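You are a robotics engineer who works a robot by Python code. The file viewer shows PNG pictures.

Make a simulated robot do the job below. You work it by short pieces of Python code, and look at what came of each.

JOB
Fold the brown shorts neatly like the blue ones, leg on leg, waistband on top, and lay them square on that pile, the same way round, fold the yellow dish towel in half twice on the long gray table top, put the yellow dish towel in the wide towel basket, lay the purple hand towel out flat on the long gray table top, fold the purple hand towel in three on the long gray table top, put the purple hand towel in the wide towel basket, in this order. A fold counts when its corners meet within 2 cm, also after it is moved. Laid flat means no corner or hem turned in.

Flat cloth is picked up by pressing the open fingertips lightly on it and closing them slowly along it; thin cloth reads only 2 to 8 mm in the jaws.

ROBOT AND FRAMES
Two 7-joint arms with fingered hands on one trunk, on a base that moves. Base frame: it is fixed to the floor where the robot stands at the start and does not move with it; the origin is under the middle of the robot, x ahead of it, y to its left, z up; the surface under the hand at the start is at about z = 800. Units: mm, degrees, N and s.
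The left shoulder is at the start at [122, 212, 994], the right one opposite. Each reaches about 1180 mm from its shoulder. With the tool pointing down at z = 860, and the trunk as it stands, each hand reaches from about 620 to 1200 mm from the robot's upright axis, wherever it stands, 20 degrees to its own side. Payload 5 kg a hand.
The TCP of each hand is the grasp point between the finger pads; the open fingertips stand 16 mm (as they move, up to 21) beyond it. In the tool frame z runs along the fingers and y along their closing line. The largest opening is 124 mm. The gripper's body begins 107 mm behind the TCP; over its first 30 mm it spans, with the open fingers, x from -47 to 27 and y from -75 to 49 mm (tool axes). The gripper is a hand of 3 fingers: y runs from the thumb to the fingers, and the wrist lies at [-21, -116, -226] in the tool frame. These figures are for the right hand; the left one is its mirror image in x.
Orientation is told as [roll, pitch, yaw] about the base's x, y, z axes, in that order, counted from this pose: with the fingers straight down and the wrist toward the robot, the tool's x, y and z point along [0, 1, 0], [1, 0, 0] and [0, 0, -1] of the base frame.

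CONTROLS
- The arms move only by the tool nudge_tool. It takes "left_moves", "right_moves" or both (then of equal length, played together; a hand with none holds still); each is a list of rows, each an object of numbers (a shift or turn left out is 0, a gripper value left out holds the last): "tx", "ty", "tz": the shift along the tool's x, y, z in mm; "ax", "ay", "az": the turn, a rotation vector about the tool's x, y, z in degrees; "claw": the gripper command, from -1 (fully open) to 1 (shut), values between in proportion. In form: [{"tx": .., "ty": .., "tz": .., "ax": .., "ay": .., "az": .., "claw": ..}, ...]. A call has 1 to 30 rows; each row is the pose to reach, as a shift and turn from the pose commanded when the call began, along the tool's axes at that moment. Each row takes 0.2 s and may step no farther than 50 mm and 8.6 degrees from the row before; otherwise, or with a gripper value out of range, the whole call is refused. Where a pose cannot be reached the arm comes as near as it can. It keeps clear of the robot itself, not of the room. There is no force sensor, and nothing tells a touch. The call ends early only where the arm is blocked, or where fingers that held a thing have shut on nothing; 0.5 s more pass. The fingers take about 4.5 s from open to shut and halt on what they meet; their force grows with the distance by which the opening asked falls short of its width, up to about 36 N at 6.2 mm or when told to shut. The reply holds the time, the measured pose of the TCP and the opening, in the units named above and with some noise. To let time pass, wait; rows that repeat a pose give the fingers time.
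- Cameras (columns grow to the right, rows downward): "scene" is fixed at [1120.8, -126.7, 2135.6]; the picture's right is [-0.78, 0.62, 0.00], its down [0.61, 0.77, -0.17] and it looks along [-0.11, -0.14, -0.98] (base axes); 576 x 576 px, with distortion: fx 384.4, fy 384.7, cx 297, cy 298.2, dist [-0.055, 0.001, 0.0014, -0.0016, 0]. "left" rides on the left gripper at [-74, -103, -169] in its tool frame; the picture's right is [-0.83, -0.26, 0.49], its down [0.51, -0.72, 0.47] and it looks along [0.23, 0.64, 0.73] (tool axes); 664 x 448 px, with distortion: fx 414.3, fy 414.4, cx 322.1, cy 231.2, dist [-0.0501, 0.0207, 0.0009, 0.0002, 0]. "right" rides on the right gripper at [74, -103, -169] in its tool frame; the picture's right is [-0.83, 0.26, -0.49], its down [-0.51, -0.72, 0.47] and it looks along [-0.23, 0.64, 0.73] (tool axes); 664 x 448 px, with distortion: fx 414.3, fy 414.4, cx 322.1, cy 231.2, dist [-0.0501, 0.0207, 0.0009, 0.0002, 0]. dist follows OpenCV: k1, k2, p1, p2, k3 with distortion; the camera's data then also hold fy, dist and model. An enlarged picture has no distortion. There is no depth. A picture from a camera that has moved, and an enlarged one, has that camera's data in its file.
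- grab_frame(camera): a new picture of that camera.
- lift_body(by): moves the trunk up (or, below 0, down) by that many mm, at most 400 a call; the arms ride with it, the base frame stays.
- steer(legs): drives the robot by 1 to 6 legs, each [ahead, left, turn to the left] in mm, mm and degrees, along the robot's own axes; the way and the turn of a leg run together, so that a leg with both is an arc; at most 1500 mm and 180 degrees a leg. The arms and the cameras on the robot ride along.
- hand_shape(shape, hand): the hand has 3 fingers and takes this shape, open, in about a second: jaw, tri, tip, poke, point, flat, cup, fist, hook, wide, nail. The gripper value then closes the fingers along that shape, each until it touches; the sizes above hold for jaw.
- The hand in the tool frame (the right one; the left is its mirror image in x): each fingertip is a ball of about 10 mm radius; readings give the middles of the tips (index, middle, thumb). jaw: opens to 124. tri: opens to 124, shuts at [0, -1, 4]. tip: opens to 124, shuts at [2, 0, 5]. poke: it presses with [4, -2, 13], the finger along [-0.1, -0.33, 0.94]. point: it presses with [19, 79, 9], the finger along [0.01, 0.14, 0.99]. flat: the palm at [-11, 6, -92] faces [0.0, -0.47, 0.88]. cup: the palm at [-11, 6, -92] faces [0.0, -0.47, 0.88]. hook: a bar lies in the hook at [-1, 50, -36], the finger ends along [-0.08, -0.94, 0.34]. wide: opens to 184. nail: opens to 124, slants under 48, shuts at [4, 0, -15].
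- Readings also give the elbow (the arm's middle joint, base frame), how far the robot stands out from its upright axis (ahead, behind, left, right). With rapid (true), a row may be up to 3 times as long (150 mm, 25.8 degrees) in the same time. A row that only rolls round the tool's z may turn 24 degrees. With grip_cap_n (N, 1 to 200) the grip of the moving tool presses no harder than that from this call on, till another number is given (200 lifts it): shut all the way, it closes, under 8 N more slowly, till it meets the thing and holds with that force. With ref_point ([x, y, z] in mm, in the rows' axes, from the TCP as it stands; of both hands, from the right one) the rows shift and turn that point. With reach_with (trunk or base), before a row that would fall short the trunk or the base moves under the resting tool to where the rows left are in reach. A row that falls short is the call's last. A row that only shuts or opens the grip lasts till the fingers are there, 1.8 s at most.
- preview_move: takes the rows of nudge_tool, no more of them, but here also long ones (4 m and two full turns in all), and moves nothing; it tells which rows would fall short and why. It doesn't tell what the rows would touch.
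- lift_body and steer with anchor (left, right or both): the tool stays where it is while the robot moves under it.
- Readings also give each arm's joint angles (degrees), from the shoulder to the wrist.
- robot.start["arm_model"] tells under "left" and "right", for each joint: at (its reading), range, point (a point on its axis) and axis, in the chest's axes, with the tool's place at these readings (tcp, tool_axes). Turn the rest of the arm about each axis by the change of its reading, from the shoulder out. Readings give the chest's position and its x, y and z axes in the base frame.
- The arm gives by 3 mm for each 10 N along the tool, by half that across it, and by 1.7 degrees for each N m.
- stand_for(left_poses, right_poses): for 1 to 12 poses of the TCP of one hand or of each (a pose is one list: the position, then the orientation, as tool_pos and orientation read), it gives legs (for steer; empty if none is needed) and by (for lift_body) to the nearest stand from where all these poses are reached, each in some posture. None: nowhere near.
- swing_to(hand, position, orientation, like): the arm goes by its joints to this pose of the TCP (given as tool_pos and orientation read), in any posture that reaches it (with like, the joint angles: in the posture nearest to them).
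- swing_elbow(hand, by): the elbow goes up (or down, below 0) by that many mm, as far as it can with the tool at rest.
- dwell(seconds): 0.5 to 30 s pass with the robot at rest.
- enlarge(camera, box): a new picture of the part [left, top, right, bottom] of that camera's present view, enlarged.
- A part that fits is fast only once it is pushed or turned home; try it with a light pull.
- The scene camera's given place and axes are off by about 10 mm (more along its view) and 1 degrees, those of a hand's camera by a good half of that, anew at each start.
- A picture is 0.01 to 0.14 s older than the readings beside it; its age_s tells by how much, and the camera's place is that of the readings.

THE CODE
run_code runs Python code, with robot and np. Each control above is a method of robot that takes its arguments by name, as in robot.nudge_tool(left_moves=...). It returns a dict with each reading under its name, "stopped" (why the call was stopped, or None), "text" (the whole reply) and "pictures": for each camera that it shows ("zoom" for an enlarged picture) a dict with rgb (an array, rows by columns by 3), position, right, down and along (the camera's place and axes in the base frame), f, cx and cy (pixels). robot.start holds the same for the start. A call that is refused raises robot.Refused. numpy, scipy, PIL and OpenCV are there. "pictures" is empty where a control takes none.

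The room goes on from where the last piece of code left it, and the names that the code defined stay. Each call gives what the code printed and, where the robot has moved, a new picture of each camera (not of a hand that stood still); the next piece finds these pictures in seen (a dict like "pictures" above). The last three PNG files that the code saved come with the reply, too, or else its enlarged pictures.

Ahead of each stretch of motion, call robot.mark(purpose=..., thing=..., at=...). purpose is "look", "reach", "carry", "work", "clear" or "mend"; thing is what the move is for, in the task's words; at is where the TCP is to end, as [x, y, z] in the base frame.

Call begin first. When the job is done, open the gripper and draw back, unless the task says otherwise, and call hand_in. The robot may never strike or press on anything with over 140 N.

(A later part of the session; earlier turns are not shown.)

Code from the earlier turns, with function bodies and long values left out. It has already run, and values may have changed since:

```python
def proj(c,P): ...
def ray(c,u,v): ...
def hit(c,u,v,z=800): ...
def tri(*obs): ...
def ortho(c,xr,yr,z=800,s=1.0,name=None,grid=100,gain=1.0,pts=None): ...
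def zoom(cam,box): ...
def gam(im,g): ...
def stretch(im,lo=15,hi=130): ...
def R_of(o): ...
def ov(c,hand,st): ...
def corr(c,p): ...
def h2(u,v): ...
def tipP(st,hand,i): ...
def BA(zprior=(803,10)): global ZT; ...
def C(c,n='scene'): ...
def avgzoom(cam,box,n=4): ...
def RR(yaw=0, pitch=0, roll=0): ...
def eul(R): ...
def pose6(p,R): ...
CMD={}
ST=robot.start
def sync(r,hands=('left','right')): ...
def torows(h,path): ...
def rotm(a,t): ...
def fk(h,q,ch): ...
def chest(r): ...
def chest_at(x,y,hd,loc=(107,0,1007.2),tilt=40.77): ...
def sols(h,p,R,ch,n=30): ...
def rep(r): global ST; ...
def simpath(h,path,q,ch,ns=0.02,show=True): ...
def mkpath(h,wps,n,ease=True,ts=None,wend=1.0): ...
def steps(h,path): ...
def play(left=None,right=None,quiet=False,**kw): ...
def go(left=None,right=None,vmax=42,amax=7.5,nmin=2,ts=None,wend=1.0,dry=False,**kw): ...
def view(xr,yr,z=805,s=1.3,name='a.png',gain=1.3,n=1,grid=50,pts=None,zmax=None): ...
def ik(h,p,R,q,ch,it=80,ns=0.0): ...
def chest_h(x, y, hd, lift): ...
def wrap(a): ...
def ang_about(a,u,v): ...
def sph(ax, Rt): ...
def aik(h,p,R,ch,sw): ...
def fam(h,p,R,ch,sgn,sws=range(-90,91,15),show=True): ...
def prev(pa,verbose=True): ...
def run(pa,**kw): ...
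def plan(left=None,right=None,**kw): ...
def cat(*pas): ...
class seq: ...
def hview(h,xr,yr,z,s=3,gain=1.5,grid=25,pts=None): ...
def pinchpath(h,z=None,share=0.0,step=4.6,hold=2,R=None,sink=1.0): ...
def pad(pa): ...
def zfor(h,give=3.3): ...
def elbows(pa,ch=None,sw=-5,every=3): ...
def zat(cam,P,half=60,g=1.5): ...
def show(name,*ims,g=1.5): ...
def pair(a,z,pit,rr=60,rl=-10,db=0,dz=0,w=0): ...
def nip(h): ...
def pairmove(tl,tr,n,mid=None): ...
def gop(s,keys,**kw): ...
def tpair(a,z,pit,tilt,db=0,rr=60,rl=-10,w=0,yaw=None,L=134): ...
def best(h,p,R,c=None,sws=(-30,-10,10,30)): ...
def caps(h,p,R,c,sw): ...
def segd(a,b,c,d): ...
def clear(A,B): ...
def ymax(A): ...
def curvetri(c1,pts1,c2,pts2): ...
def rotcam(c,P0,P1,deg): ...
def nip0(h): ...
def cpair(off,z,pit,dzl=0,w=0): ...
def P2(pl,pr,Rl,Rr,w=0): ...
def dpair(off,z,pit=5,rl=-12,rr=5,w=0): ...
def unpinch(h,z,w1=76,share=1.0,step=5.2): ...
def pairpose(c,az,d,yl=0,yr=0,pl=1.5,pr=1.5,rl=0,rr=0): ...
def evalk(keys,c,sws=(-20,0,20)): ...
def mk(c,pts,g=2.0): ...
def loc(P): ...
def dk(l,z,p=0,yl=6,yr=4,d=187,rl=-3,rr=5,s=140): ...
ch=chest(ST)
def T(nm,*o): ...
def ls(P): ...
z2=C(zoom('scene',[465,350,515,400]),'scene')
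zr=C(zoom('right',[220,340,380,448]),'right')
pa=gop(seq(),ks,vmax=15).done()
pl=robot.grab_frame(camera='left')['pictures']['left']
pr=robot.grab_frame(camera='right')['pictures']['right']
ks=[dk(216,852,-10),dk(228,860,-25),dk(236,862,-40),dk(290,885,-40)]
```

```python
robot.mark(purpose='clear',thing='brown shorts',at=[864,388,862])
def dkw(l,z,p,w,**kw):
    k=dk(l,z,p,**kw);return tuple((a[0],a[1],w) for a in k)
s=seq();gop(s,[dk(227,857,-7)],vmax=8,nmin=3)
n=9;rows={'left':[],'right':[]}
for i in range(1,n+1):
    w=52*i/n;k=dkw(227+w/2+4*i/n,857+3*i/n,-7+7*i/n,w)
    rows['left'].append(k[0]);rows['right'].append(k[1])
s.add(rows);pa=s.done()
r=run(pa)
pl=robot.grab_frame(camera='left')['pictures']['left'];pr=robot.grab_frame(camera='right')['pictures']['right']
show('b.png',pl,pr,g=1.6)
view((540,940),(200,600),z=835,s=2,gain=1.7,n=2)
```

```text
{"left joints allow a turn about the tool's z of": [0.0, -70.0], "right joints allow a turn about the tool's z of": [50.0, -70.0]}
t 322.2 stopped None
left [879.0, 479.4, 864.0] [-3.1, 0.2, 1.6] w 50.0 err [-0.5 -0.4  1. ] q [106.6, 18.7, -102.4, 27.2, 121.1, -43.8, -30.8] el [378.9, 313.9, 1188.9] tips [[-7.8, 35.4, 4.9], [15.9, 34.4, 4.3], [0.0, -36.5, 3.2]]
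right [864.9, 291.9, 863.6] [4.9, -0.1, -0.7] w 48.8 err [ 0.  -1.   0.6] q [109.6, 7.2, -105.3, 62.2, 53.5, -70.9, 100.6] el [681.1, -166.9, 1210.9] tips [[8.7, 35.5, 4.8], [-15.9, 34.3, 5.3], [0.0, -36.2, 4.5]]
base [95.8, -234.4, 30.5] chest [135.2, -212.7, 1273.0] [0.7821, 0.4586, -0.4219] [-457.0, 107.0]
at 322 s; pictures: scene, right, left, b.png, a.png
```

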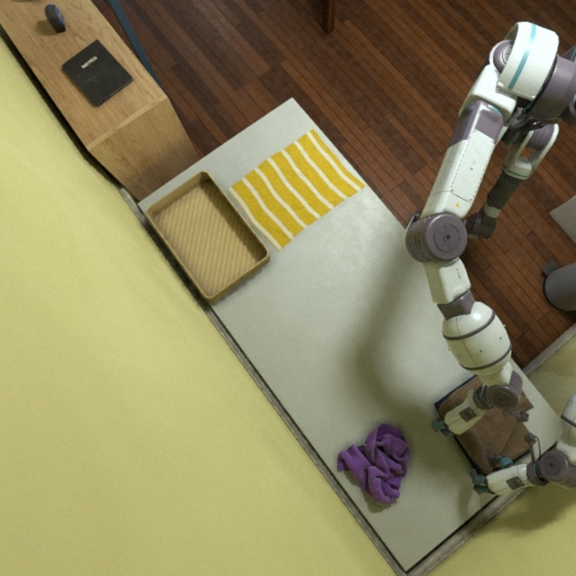

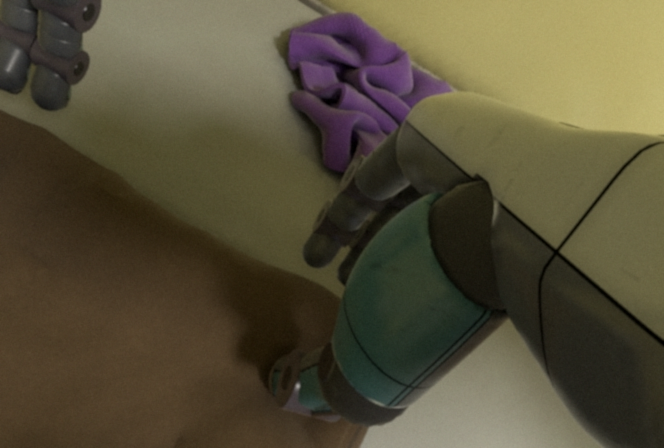

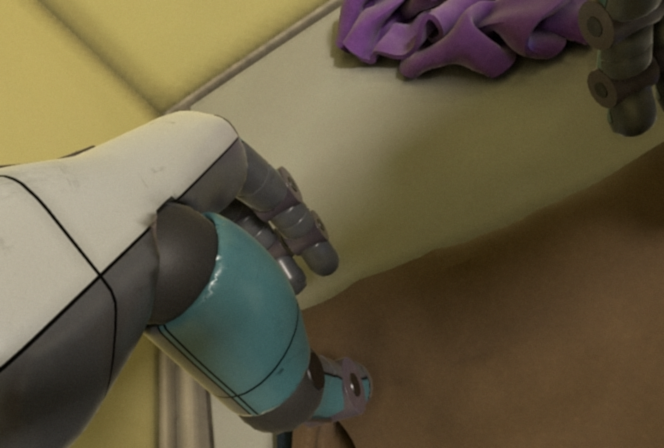

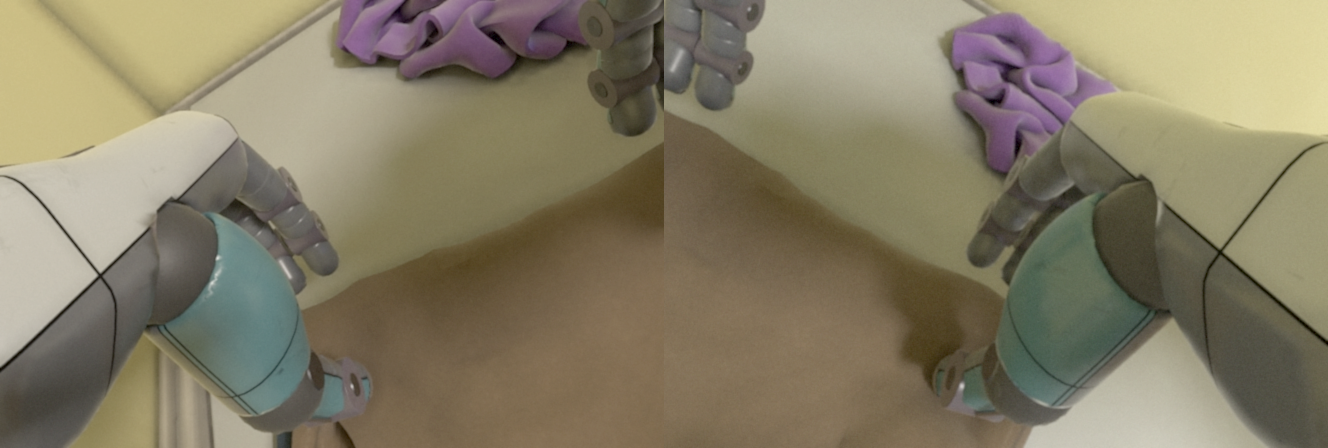

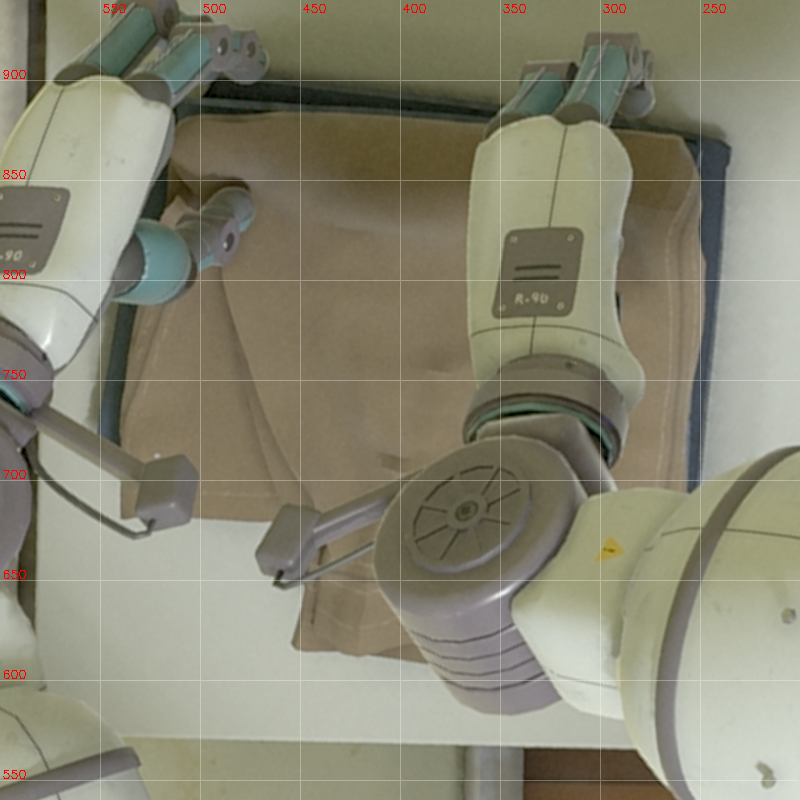

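```python
robot.mark(purpose='clear',thing='brown shorts',at=[560,300,1000])
pl_,pr_=CMD['left'][0],CMD['right'][0]
pa=plan(left=[(pl_+[-8,-3,55],RR(1.5,3,-2),52),(np.array([700,440,1000.]),RR(5,5,0),52),(np.array([540,400,1030.]),RR(10,10,0),52)],
        right=[(pr_+[-8,-8,55],RR(0,3,3),52),(np.array([700,205,980.]),RR(5,5,0),52),(np.array([560,130,990.]),RR(15,8,0),52)])
elbows(pa,ch)
r=run(pa)
pl=robot.grab_frame(camera='left')['pictures']['left'];pr=robot.grab_frame(camera='right')['pictures']['right']
show('b.png',pl,pr,g=1.6)
view((540,940),(200,600),z=835,s=2,gain=1.7,n=4)
```

```text
left (margin, elbow y) [(29, 327), (45, 371), (64, 428), (49, 454), (34, 455), (26, 446), (26, 446)]
right (margin, elbow y) [(31, -180), (30, -194), (19, -231), (10, -253), (6, -263), (2, -262), (2, -262)]
{"left joints allow a turn about the tool's z of": [200.0, -140.0], "right joints allow a turn about the tool's z of": [50.0, -90.0]}
t 325.9 stopped None
left [540.0, 398.3, 1030.9] [0.1, -10.1, 9.9] w 51.4 err [ 0.  -1.7  0.9] q [137.4, 73.8, -119.8, 117.9, 65.0, -37.9, 36.7] el [-47.9, 448.0, 1308.9] tips [[-7.8, 36.1, 5.4], [15.7, 35.5, 3.9], [0.0, -36.5, 3.2]]
right [560.0, 128.8, 990.6] [0.0, -8.1, 14.7] w 50.3 err [ 0.  -1.2  0.6] q [123.2, 16.8, -106.5, 124.8, 51.2, -100.0, 124.9] el [711.9, -242.0, 1320.0] tips [[9.0, 36.2, 5.1], [-16.2, 36.8, 5.3], [0.4, -36.5, 3.9]]
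base [95.8, -234.3, 30.5] chest [135.3, -212.7, 1272.2] [0.7816, 0.4584, -0.423] [-457.0, 107.0]
at 326 s; pictures: scene, right, left, b.png, a.png
```

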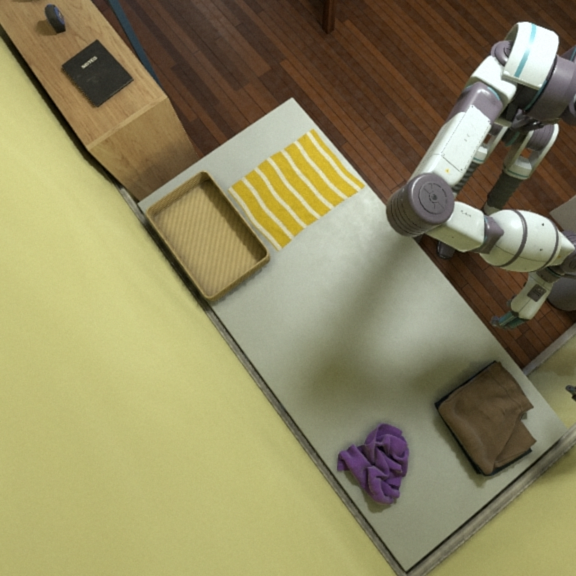

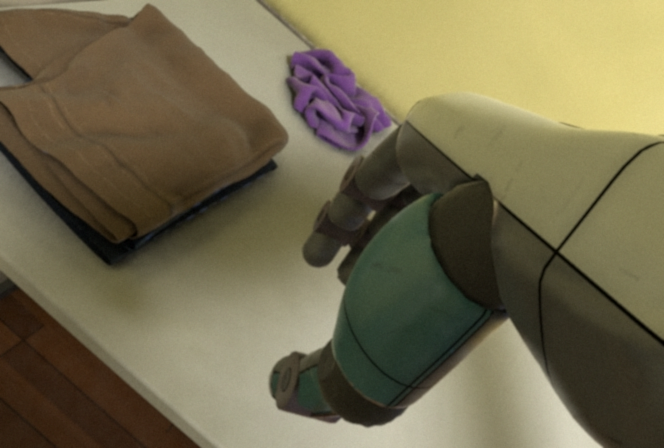

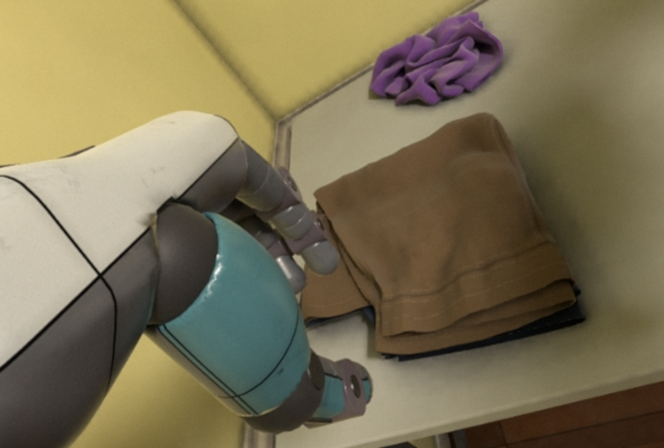

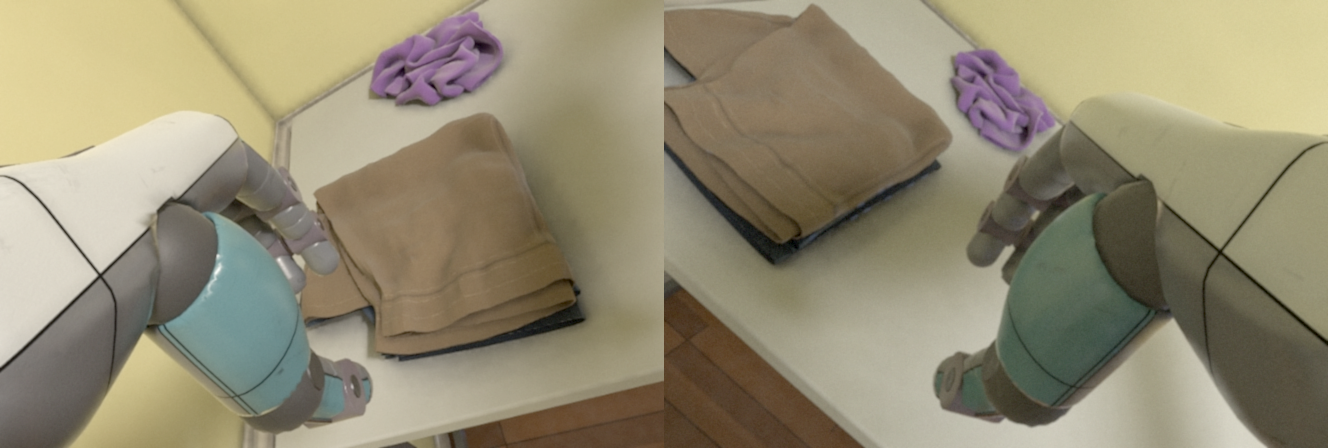

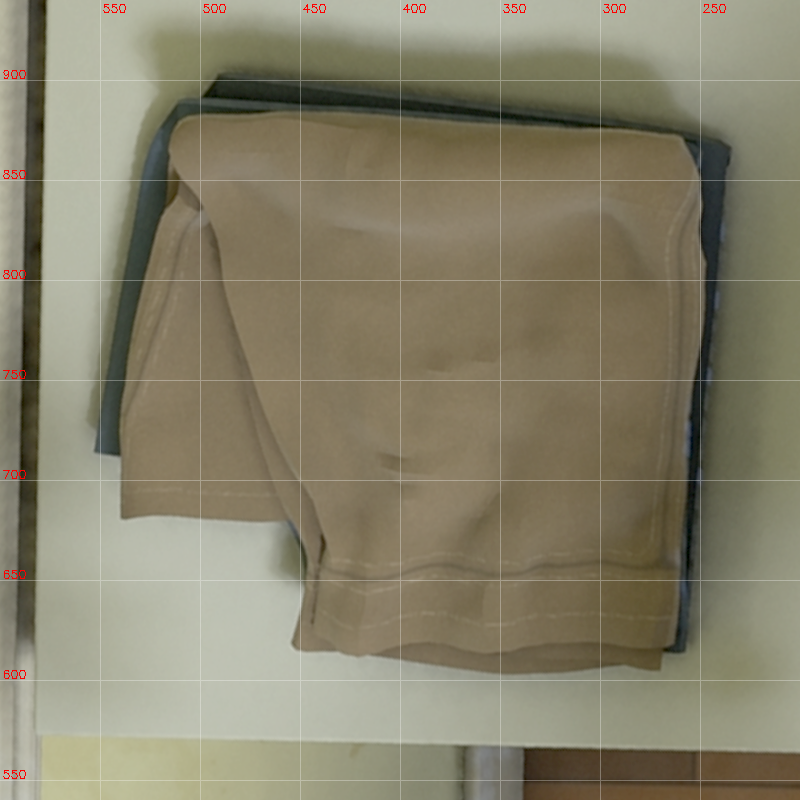

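```python
zl=C(zoom('left',[285,240,445,375]),'left');zr=C(zoom('right',[0,0,180,135]),'right');zs=C(zoom('scene',[485,390,555,460]),'scene')
show('a.png',zl,zr,g=2);show('c.png',zs,g=1.8)
z3=C(zoom('left',[450,220,610,350]),'left');z4=C(zoom('right',[40,110,300,280]),'right');show('b.png',z3,z4,g=2)
```

```text
at 326 s; pictures: a.png, c.png, b.png
```

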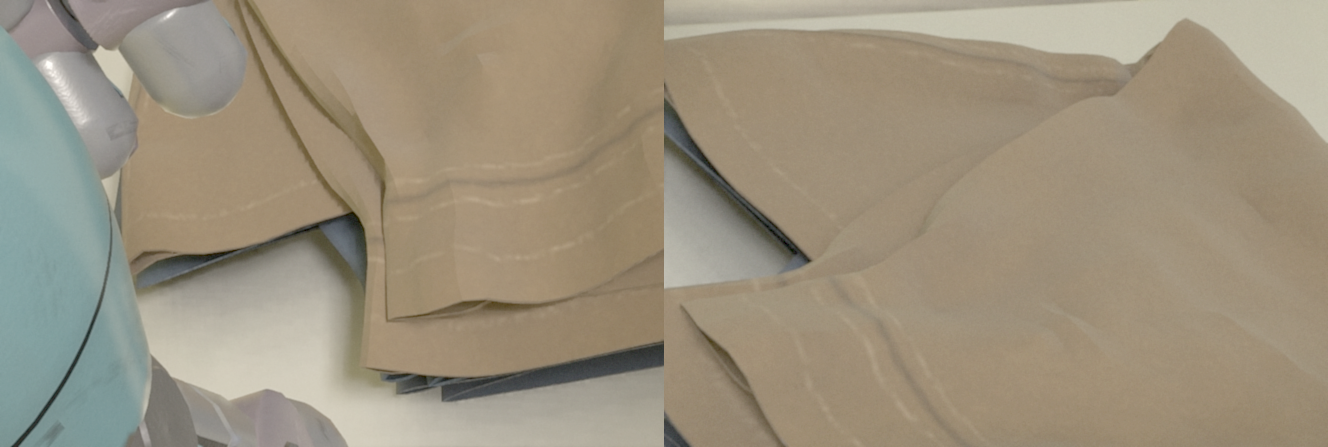

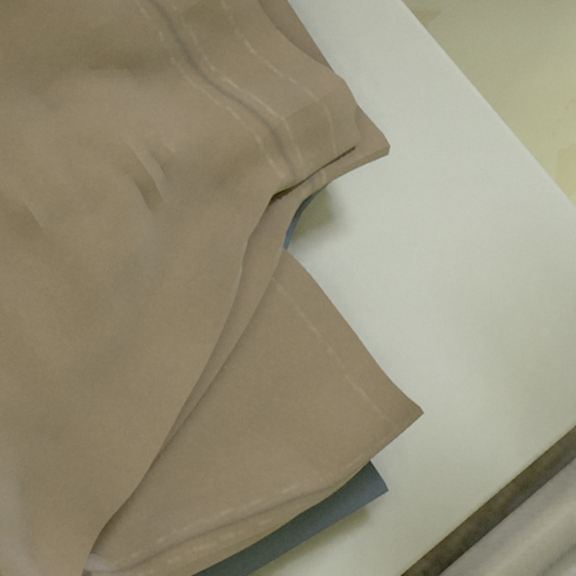

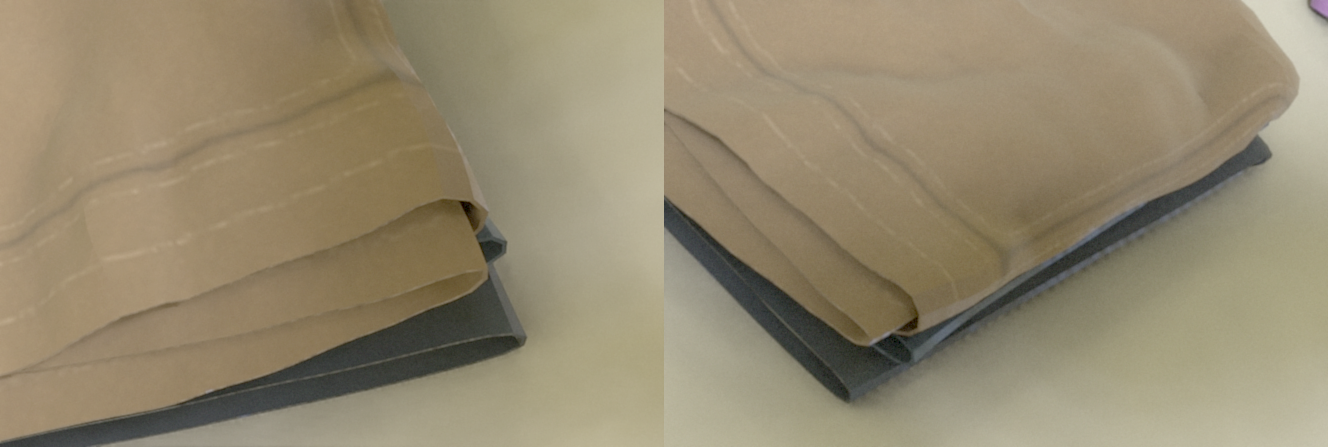

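```python
A1,e=tri((zl,387,320),(zr,683-664,305),(zs,355,149));print(A1.round(1),e)
A2,e=tri((zl,365,367),(zs,389,153));print(A2.round(1),e,np.linalg.norm(A1-A2))
zb=C(zoom('left',[295,295,345,335]),'left');zs2=C(zoom('scene',[520,425,545,450]),'scene');show('a.png',zb,zs2,g=2)
B,e=tri((zl,128,272),(zs,423,411));print(B.round(1),e)
```

```text
[632.2 442.  846.2] [2.1, 0.5, 1.7]
[621.4 452.4 844.7] [1.5, 1.5] 15.1390528502537
[684.  535.6 846.9] [1.8, 1.8]
at 326 s; pictures: a.png
```

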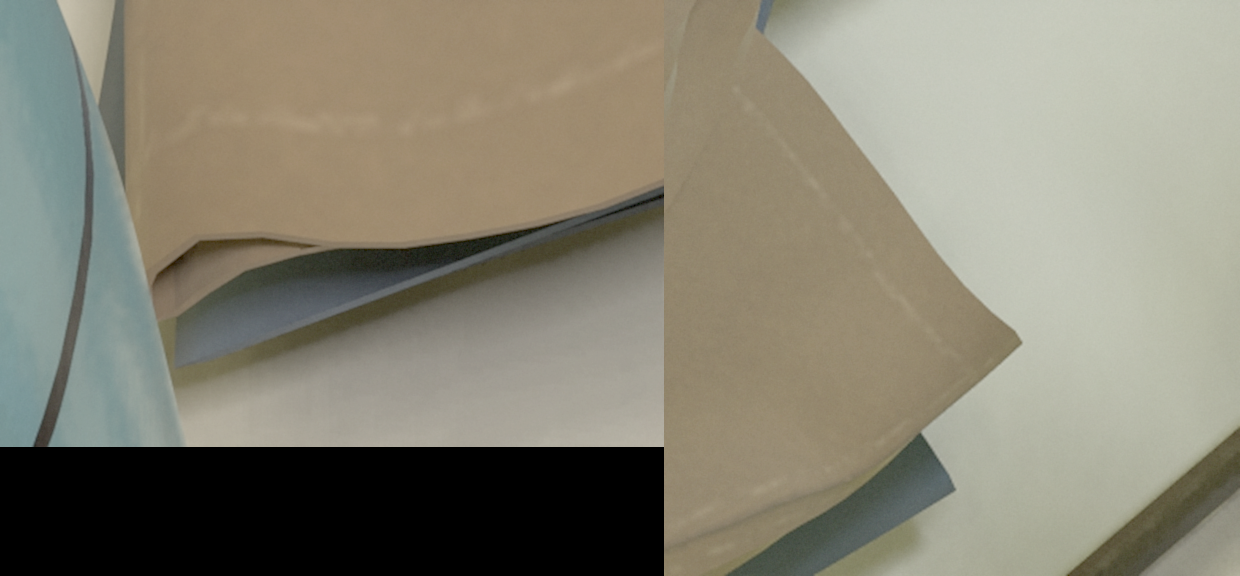

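```python
robot.mark(purpose='look',thing='brown shorts',at=[505,475,880])
pa=plan(left=[(np.array([505,475,880.]),RR(28,50,0),40)])
elbows(pa,ch)
A=caps('left',*pa['left'][-1][:2],ch,-5);print(ymax(A),A['q'].round(),A['el'].round())
r=run(pa)
zb=zat('left',np.array([690,520,840.]),half=45);z2=zat('left',np.array([660,470,840.]),half=90)
show('a.png',zb,z2,g=2.2)
```

```text
left (margin, elbow y) [(25, 442), (23, 410), (28, 373), (30, 367)]
509.9070574011453 [ 24.  66. -27. 113. -50. -32. 111.] [-149.  367. 1057.]
{"left joints allow a turn about the tool's z of": [80.0, -170.0]}
t 328.1 stopped None
left [505.1, 474.0, 880.4] [0.3, -50.1, 27.7] w 41.2 err [ 0.1 -1.   0.4] q [91.9, 76.5, -108.5, 113.4, -53.0, -50.8, 133.1] el [-76.1, 439.2, 1196.9] tips [[-8.7, 29.6, 5.2], [14.8, 30.2, 5.1], [-0.1, -30.9, 3.0]]
right [560.1, 129.1, 990.9] [0.0, -8.0, 14.7] w 50.3 err [ 0.1 -0.9  0.9] q [123.1, 16.8, -106.5, 124.7, 51.3, -99.9, 124.8] el [712.1, -241.9, 1320.8] tips [[9.0, 36.2, 5.1], [-16.2, 36.8, 5.3], [0.4, -36.5, 3.9]]
base [95.8, -234.3, 30.5] chest [135.3, -212.6, 1273.3] [0.7821, 0.4587, -0.4219] [-457.0, 107.0]
at 328 s; pictures: scene, left, a.png
```

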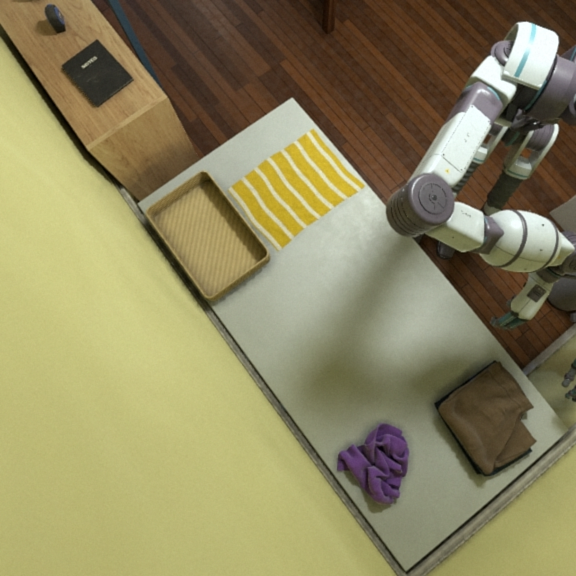

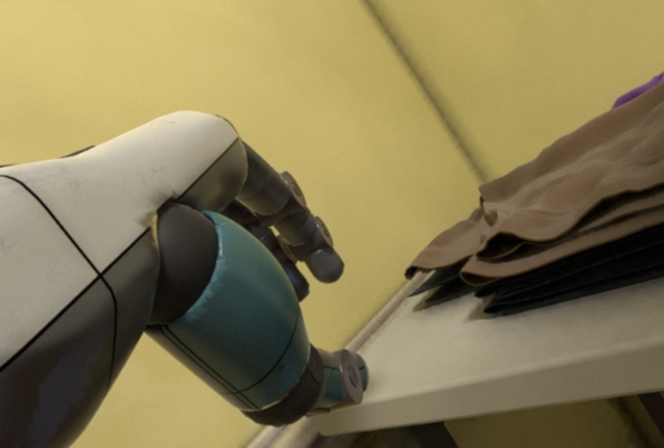

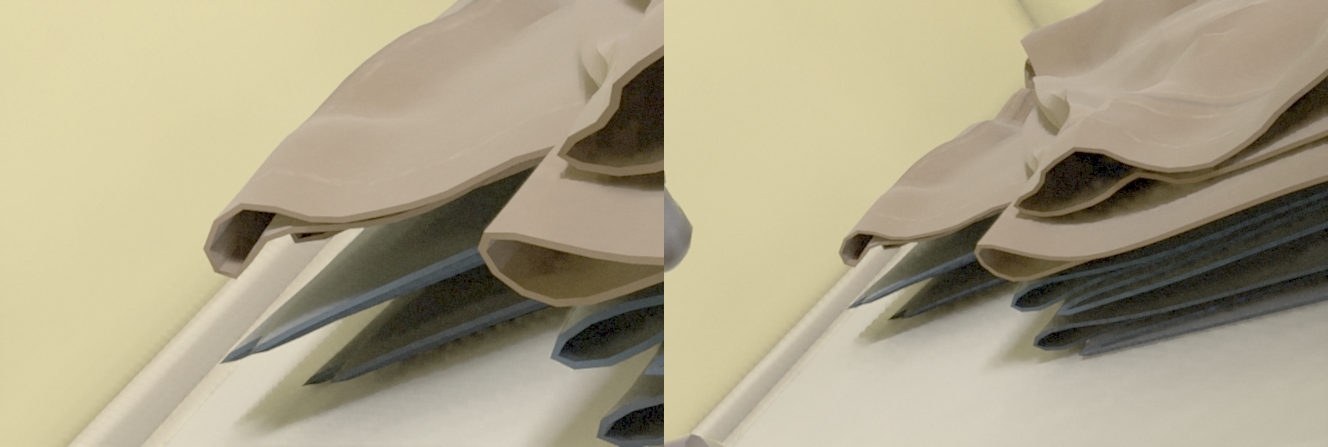

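```python
zA=C(avgzoom('left',[392,248,467,298],4),'left')
pa=plan(left=[(np.array([520,515,878.]),RR(12,50,0),40)],vmax=30)
A=caps('left',*pa['left'][-1][:2],ch,-20);print(ymax(A),A['q'].round(),A['el'].round())
r=run(pa)
zB=zat('left',np.array([690,527,843.]),half=25)
show('a.png',zA,zB,g=2.2)
```

```text
564.4426126210911 [  22.   56.   -9.  100.  160.   -5. -106.] [-137.  329.  989.]
{"left joints allow a turn about the tool's z of": [10.0, -190.0]}
t 329.1 stopped None
left [520.6, 514.1, 878.7] [-0.3, -50.0, 12.1] w 40.1 err [ 0.6 -0.9  0.7] q [92.9, 76.8, -106.4, 100.2, -85.6, -34.4, 165.5] el [-77.2, 439.0, 1202.1] tips [[-8.7, 29.6, 5.2], [14.8, 30.2, 5.1], [-0.3, -30.6, 3.8]]
right [560.3, 129.3, 990.4] [0.0, -8.0, 14.7] w 50.3 err [ 0.3 -0.7  0.4] q [123.1, 16.8, -106.5, 124.7, 51.2, -99.9, 124.8] el [712.1, -241.9, 1320.8] tips [[9.0, 36.2, 5.1], [-16.2, 36.8, 5.3], [0.4, -36.5, 3.9]]
base [95.8, -234.3, 30.5] chest [135.6, -212.3, 1273.2] [0.782, 0.4585, -0.4222] [-457.0, 107.0]
at 329 s; pictures: scene, left, a.png
```

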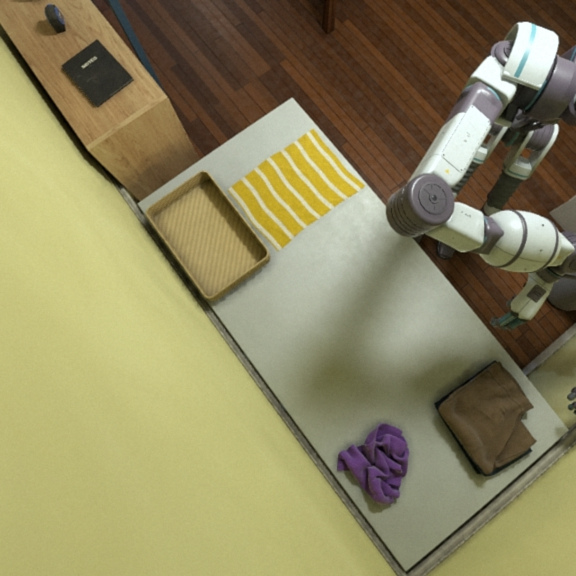

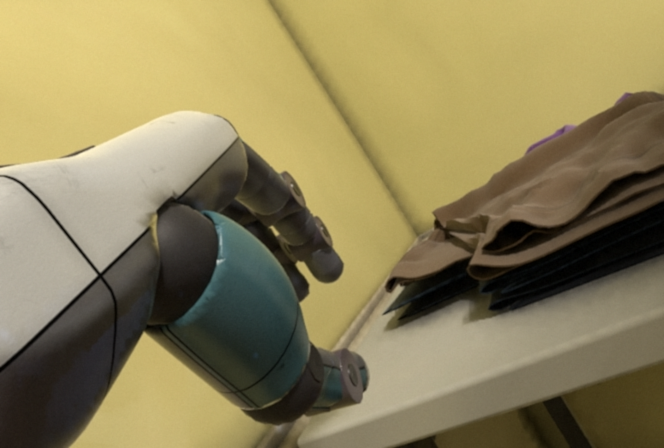

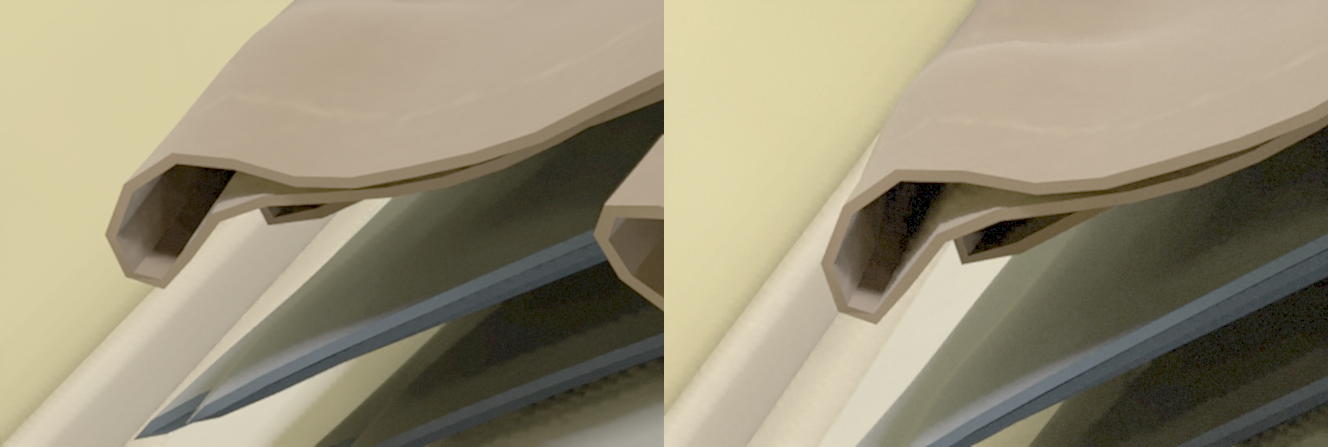

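```python
U=[]
for nm,a,b in [('up1',(108,236),(822-664,265)),('up2',(127,277),(838-664,310)),('up3',(164,287),(877-664,322)),('up0',(124,185),(843-664,207)),('low',(270,223),(963-664,263))]:
    P,e=tri((zA,*a),(zB,*b));U.append(P);print(nm,P.round(1),e)
print([np.linalg.norm(U[-1]-p).round(1) for p in U[:-1]])
```

```text
up1 [683.5 542.9 847.8] [0.8, 0.8]
up2 [684.6 544.5 842.7] [0.9, 0.9]
up3 [686.3 542.2 839.6] [0.7, 0.7]
up0 [683.6 537.8 852. ] [0.7, 0.7]
low [702.6 537.  837.7] [0.7, 0.7]
[np.float64(22.4), np.float64(20.1), np.float64(17.3), np.float64(23.8)]
at 329 s; pictures: none, as the robot has not moved
```

```python
zs_ref=C(avgzoom('scene',[505,415,555,465],4),'scene')
def thumb_pose(T,R,w): return (np.array(T,float)-R@np.array([0,-(w/2+10.5),3.5]),R,w)
Rp=RR(6,22,3);w=56
k0=thumb_pose([655,521,848],Rp,w);k1=thumb_pose([672,521,847.5],Rp,w)
print([ (k1[0]+Rp@np.array(t)).round() for t in ([-8,38,5],[16,38,4.5])])
robot.mark(purpose='mend',thing='brown shorts',at=[float(v) for v in k1[0]])
pa=plan(left=[(np.array([610,512,895.]),RR(9,34,2),50),k0,k1],vmax=30)
elbows(pa,ch);A=caps('left',k1[0],Rp,ch,-5);print(ymax(A),A['seg'][1][1].round())
r=run(pa)
z1=zat('left',np.array([700,520,850.]),half=110);show('a.png',z1,zoom('scene',[490,400,570,480]),g=1.9)
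```

```text
[array([744., 521., 874.]), array([741., 544., 876.])]
left (margin, elbow y) [(9, 385), (46, 424), (60, 436), (63, 434)]
593.7813637550232 [ 514.  514. 1032.]
{"left joints allow a turn about the tool's z of": [320.0, -190.0]}
t 331.2 stopped None
left [706.3, 523.2, 866.5] [2.8, -22.1, 6.1] w 54.1 err [ 0.1 -1.2  1.3] q [119.9, 50.6, -128.8, 80.5, -28.4, -4.4, 127.8] el [147.1, 447.1, 1272.0] tips [[-8.8, 37.2, 5.2], [16.4, 36.9, 6.0], [0.9, -39.2, 3.6]]
right [560.0, 129.3, 990.6] [0.0, -8.0, 14.7] w 50.3 err [ 0.  -0.7  0.6] q [123.0, 16.8, -106.6, 124.7, 51.2, -99.8, 124.9] el [712.1, -241.9, 1320.8] tips [[9.0, 36.2, 5.1], [-16.2, 36.8, 5.3], [0.4, -36.5, 3.9]]
base [95.8, -234.3, 30.5] chest [135.0, -212.8, 1274.1] [0.7826, 0.459, -0.4205] [-457.0, 107.0]
at 331 s; pictures: scene, left, a.png
```

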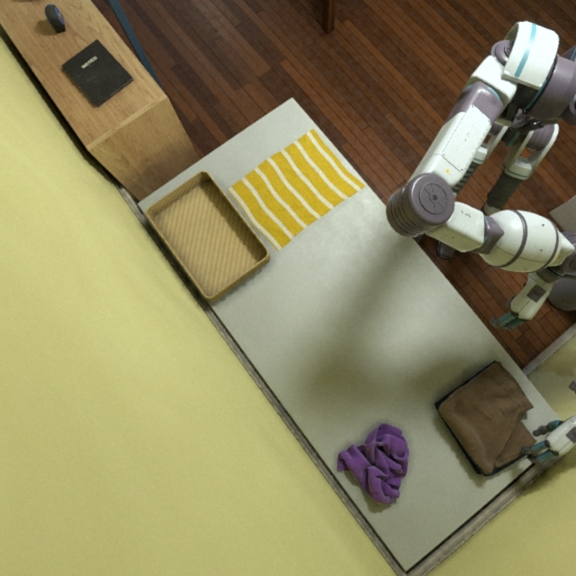

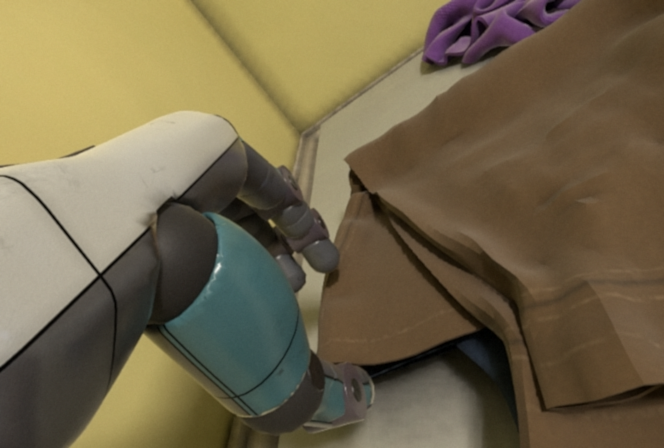

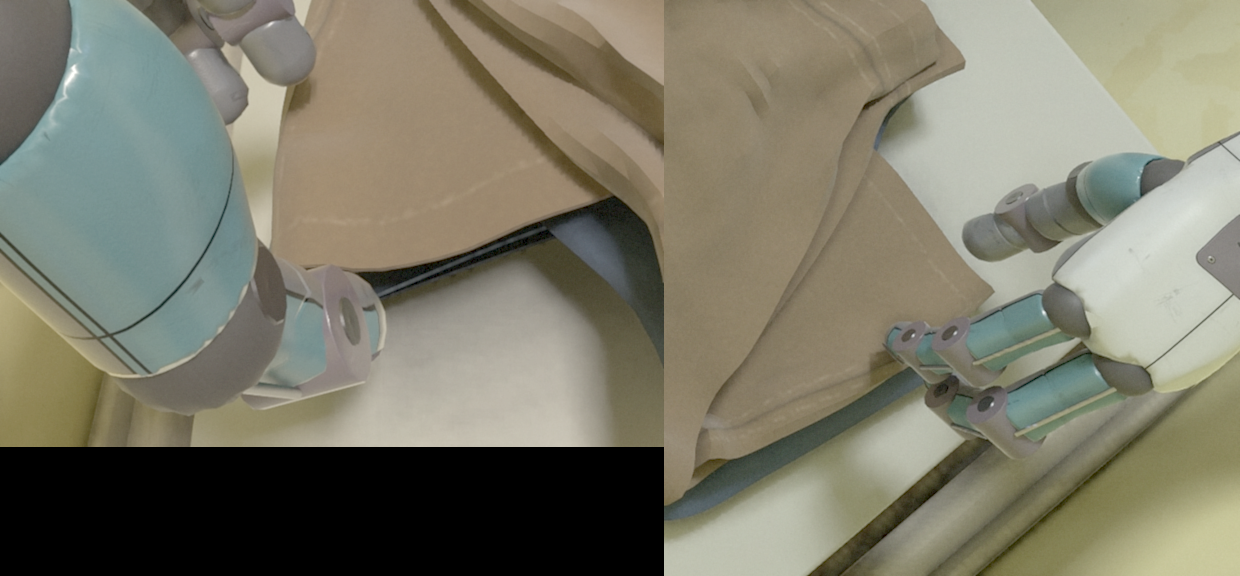

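```python
k2=thumb_pose([688,520,846.5],Rp,w)
r=run(plan(left=[k2],vmax=5))
z1=zat('left',np.array([710,520,850.]),half=110);show('a.png',z1,zoom('scene',[490,400,570,480]),g=1.9)
```

```text
{"left joints allow a turn about the tool's z of": [320.0, -180.0]}
t 332.6 stopped None
left [722.7, 522.4, 865.5] [2.9, -22.2, 6.1] w 54.2 err [ 0.5 -1.   1.3] q [119.0, 48.8, -128.0, 78.4, -27.8, -4.1, 127.8] el [161.7, 444.2, 1267.9] tips [[-8.8, 37.2, 5.2], [16.4, 36.9, 6.0], [0.9, -39.2, 3.6]]
right [559.9, 129.1, 990.8] [0.0, -8.0, 14.7] w 50.3 err [-0.1 -0.9  0.8] q [123.0, 16.8, -106.6, 124.7, 51.2, -99.8, 124.9] el [712.1, -241.9, 1320.8] tips [[9.0, 36.2, 5.1], [-16.2, 36.8, 5.3], [0.4, -36.5, 3.9]]
base [95.8, -234.3, 30.5] chest [134.9, -213.0, 1274.1] [0.7827, 0.459, -0.4203] [-457.0, 107.0]
at 333 s; pictures: scene, left, a.png
```

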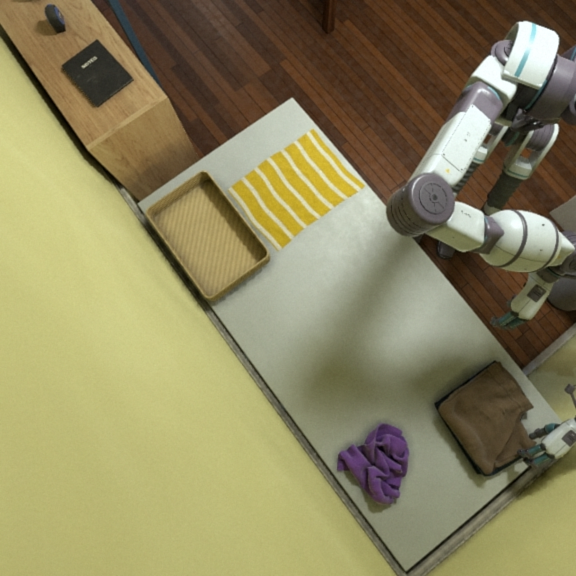

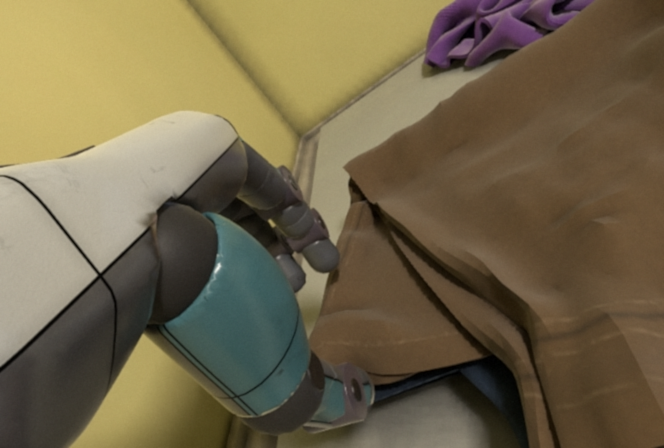

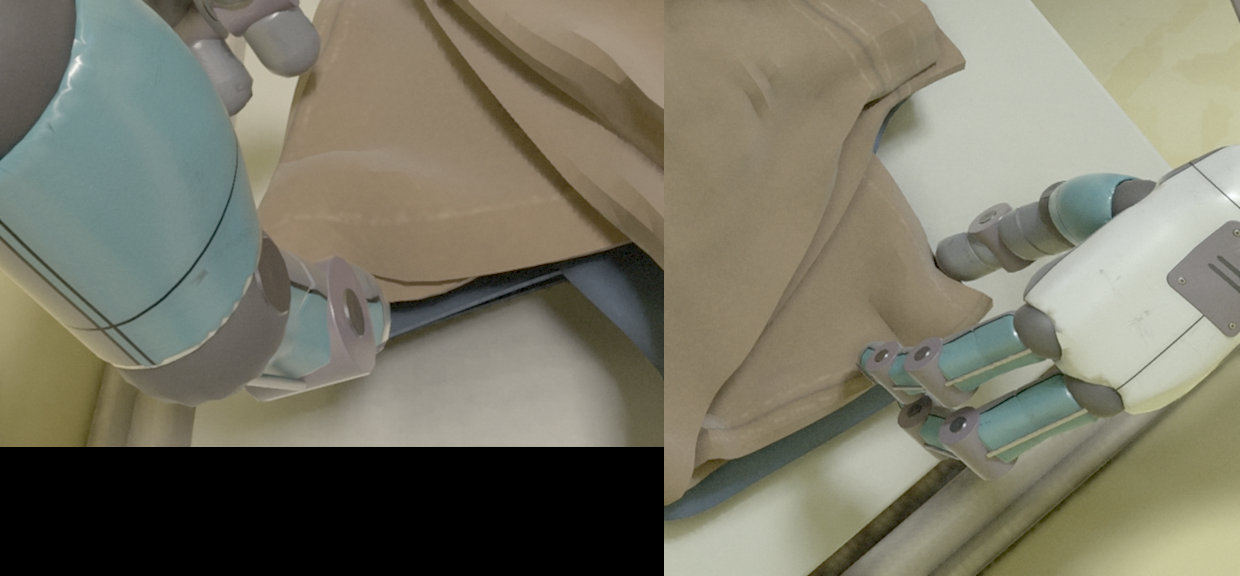

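```python
pa=plan(left=[thumb_pose([668,520,847],Rp,w),(np.array([620,514,880.]),RR(9,36,2),50),(np.array([560,515,878.]),RR(12,48,0),40)],vmax=25)
r=run(pa)
zB2=zat('left',np.array([690,527,843.]),half=30);zs_new=C(avgzoom('scene',[505,415,555,465],4),'scene')
show('a.png',zs_ref,zs_new,g=1.9);show('b.png',zB,zB2,g=2.2)
```

```text
{"left joints allow a turn about the tool's z of": [10.0, -190.0]}
t 334.7 stopped None
left [560.2, 513.6, 879.0] [0.3, -48.1, 11.7] w 40.8 err [ 0.2 -1.4  1. ] q [86.1, 73.7, -95.1, 98.4, -81.2, -28.0, 159.9] el [-57.1, 441.0, 1178.8] tips [[-7.9, 28.9, 5.1], [16.3, 30.5, 5.3], [0.1, -31.1, 3.4]]
right [560.1, 129.0, 990.8] [0.0, -8.0, 14.7] w 50.3 err [ 0.1 -1.   0.8] q [123.3, 16.8, -106.4, 124.8, 51.4, -100.0, 124.8] el [712.1, -242.1, 1320.0] tips [[9.0, 36.2, 5.1], [-16.2, 36.8, 5.3], [0.4, -36.5, 3.9]]
base [95.8, -234.3, 30.5] chest [135.7, -212.6, 1271.7] [0.7813, 0.4582, -0.4238] [-457.0, 107.0]
at 335 s; pictures: scene, left, a.png, b.png
```

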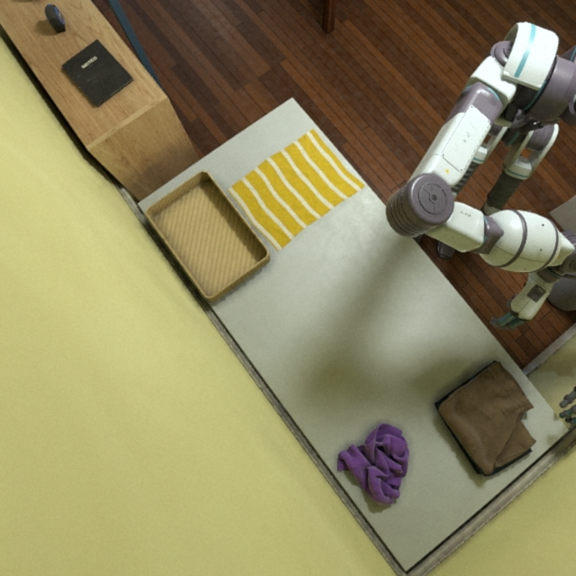

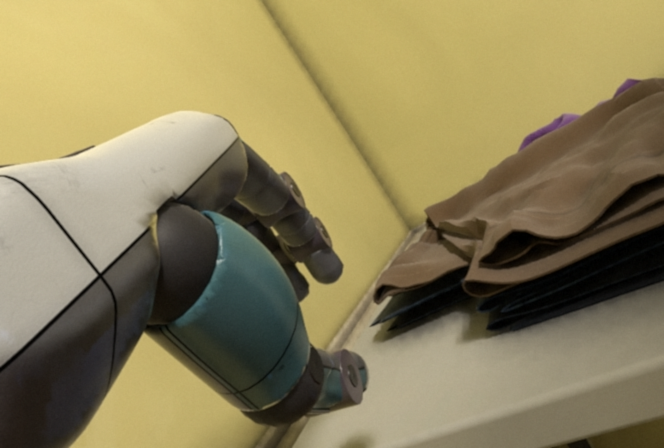

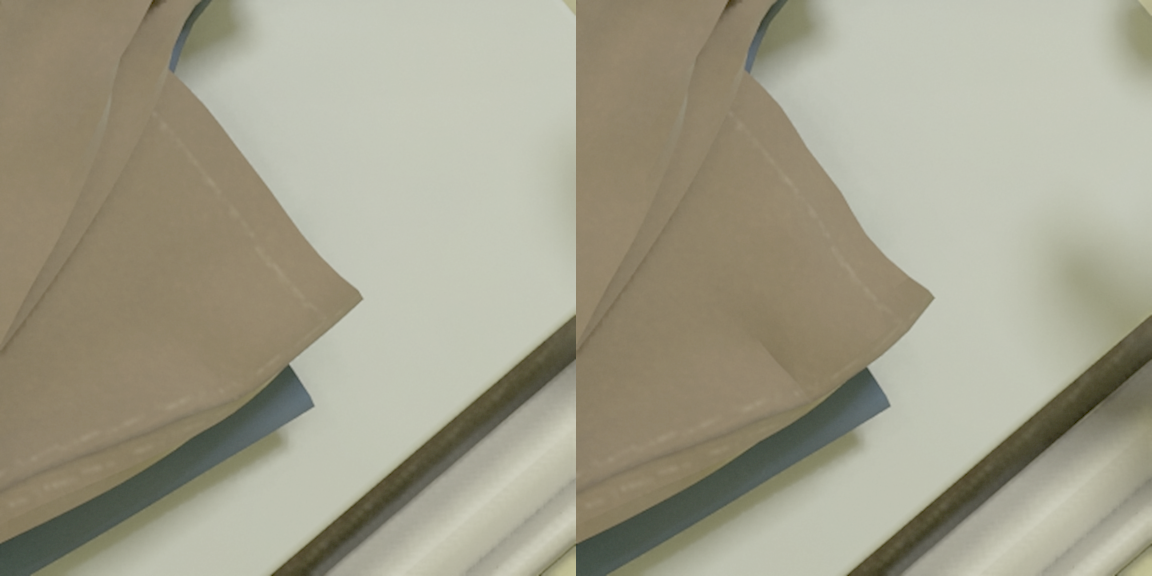

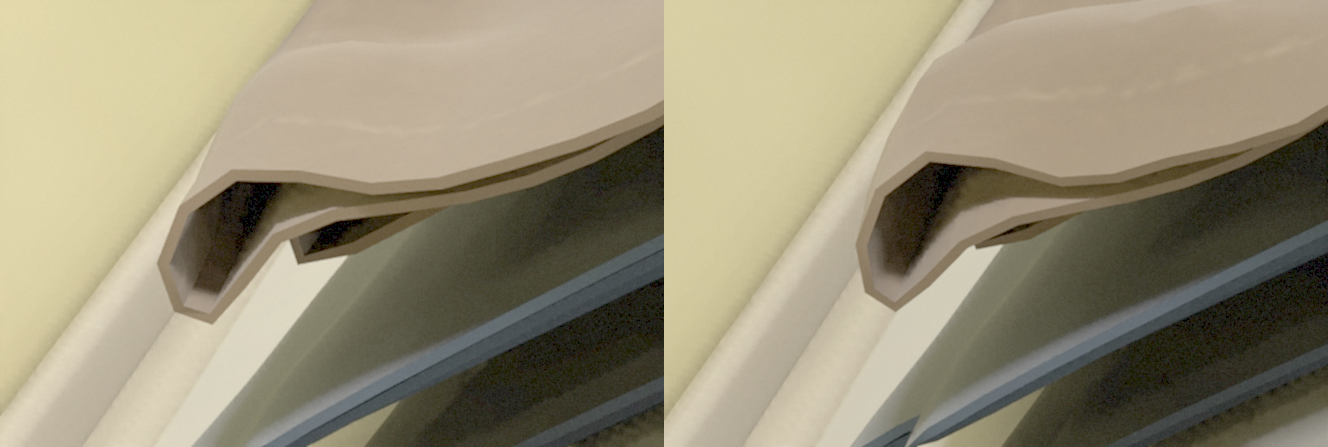

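```python
Rp=RR(10,30,5);w=56
ka=thumb_pose([660,542,849],Rp,w);kb=thumb_pose([674,541,847],Rp,w);kc=thumb_pose([691,537.5,843],Rp,w)
A=caps('left',kc[0],Rp,ch,-5);print(ymax(A),A['seg'][1][1].round(),[(kc[0]+Rp@np.array(t)).round() for t in ([-8,38,5],[16,38,4.5])])
s=seq().go(left=[ka],vmax=30).go(left=[kb,kc],vmax=6)
r=run(s.done())
z1=zat('left',np.array([710,525,850.]),half=90);show('a.png',z1,zoom('scene',[505,415,555,465]),g=1.9)
```

```text
587.1608465365102 [ 512.  507. 1004.] [array([759., 541., 879.]), array([753., 565., 882.])]
{"left joints allow a turn about the tool's z of": [300.0, -160.0]}
t 337.9 stopped None
left [721.6, 542.1, 866.1] [5.1, -29.9, 10.1] w 55.4 err [-0.6 -0.6  0.8] q [110.9, 52.6, -117.1, 80.1, -30.1, -12.6, 123.3] el [131.9, 449.0, 1226.1] tips [[-8.8, 37.0, 4.8], [15.9, 38.3, 4.8], [0.6, -39.2, 3.9]]
right [560.0, 129.0, 990.7] [0.0, -8.0, 14.7] w 50.3 err [ 0.  -1.   0.7] q [123.1, 16.8, -106.5, 124.7, 51.3, -99.9, 124.8] el [712.0, -242.1, 1321.0] tips [[9.0, 36.2, 5.1], [-16.2, 36.8, 5.3], [0.4, -36.5, 3.9]]
base [95.8, -234.4, 30.5] chest [135.5, -212.8, 1273.1] [0.782, 0.4586, -0.422] [-457.0, 107.0]
at 338 s; pictures: scene, left, a.png
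```

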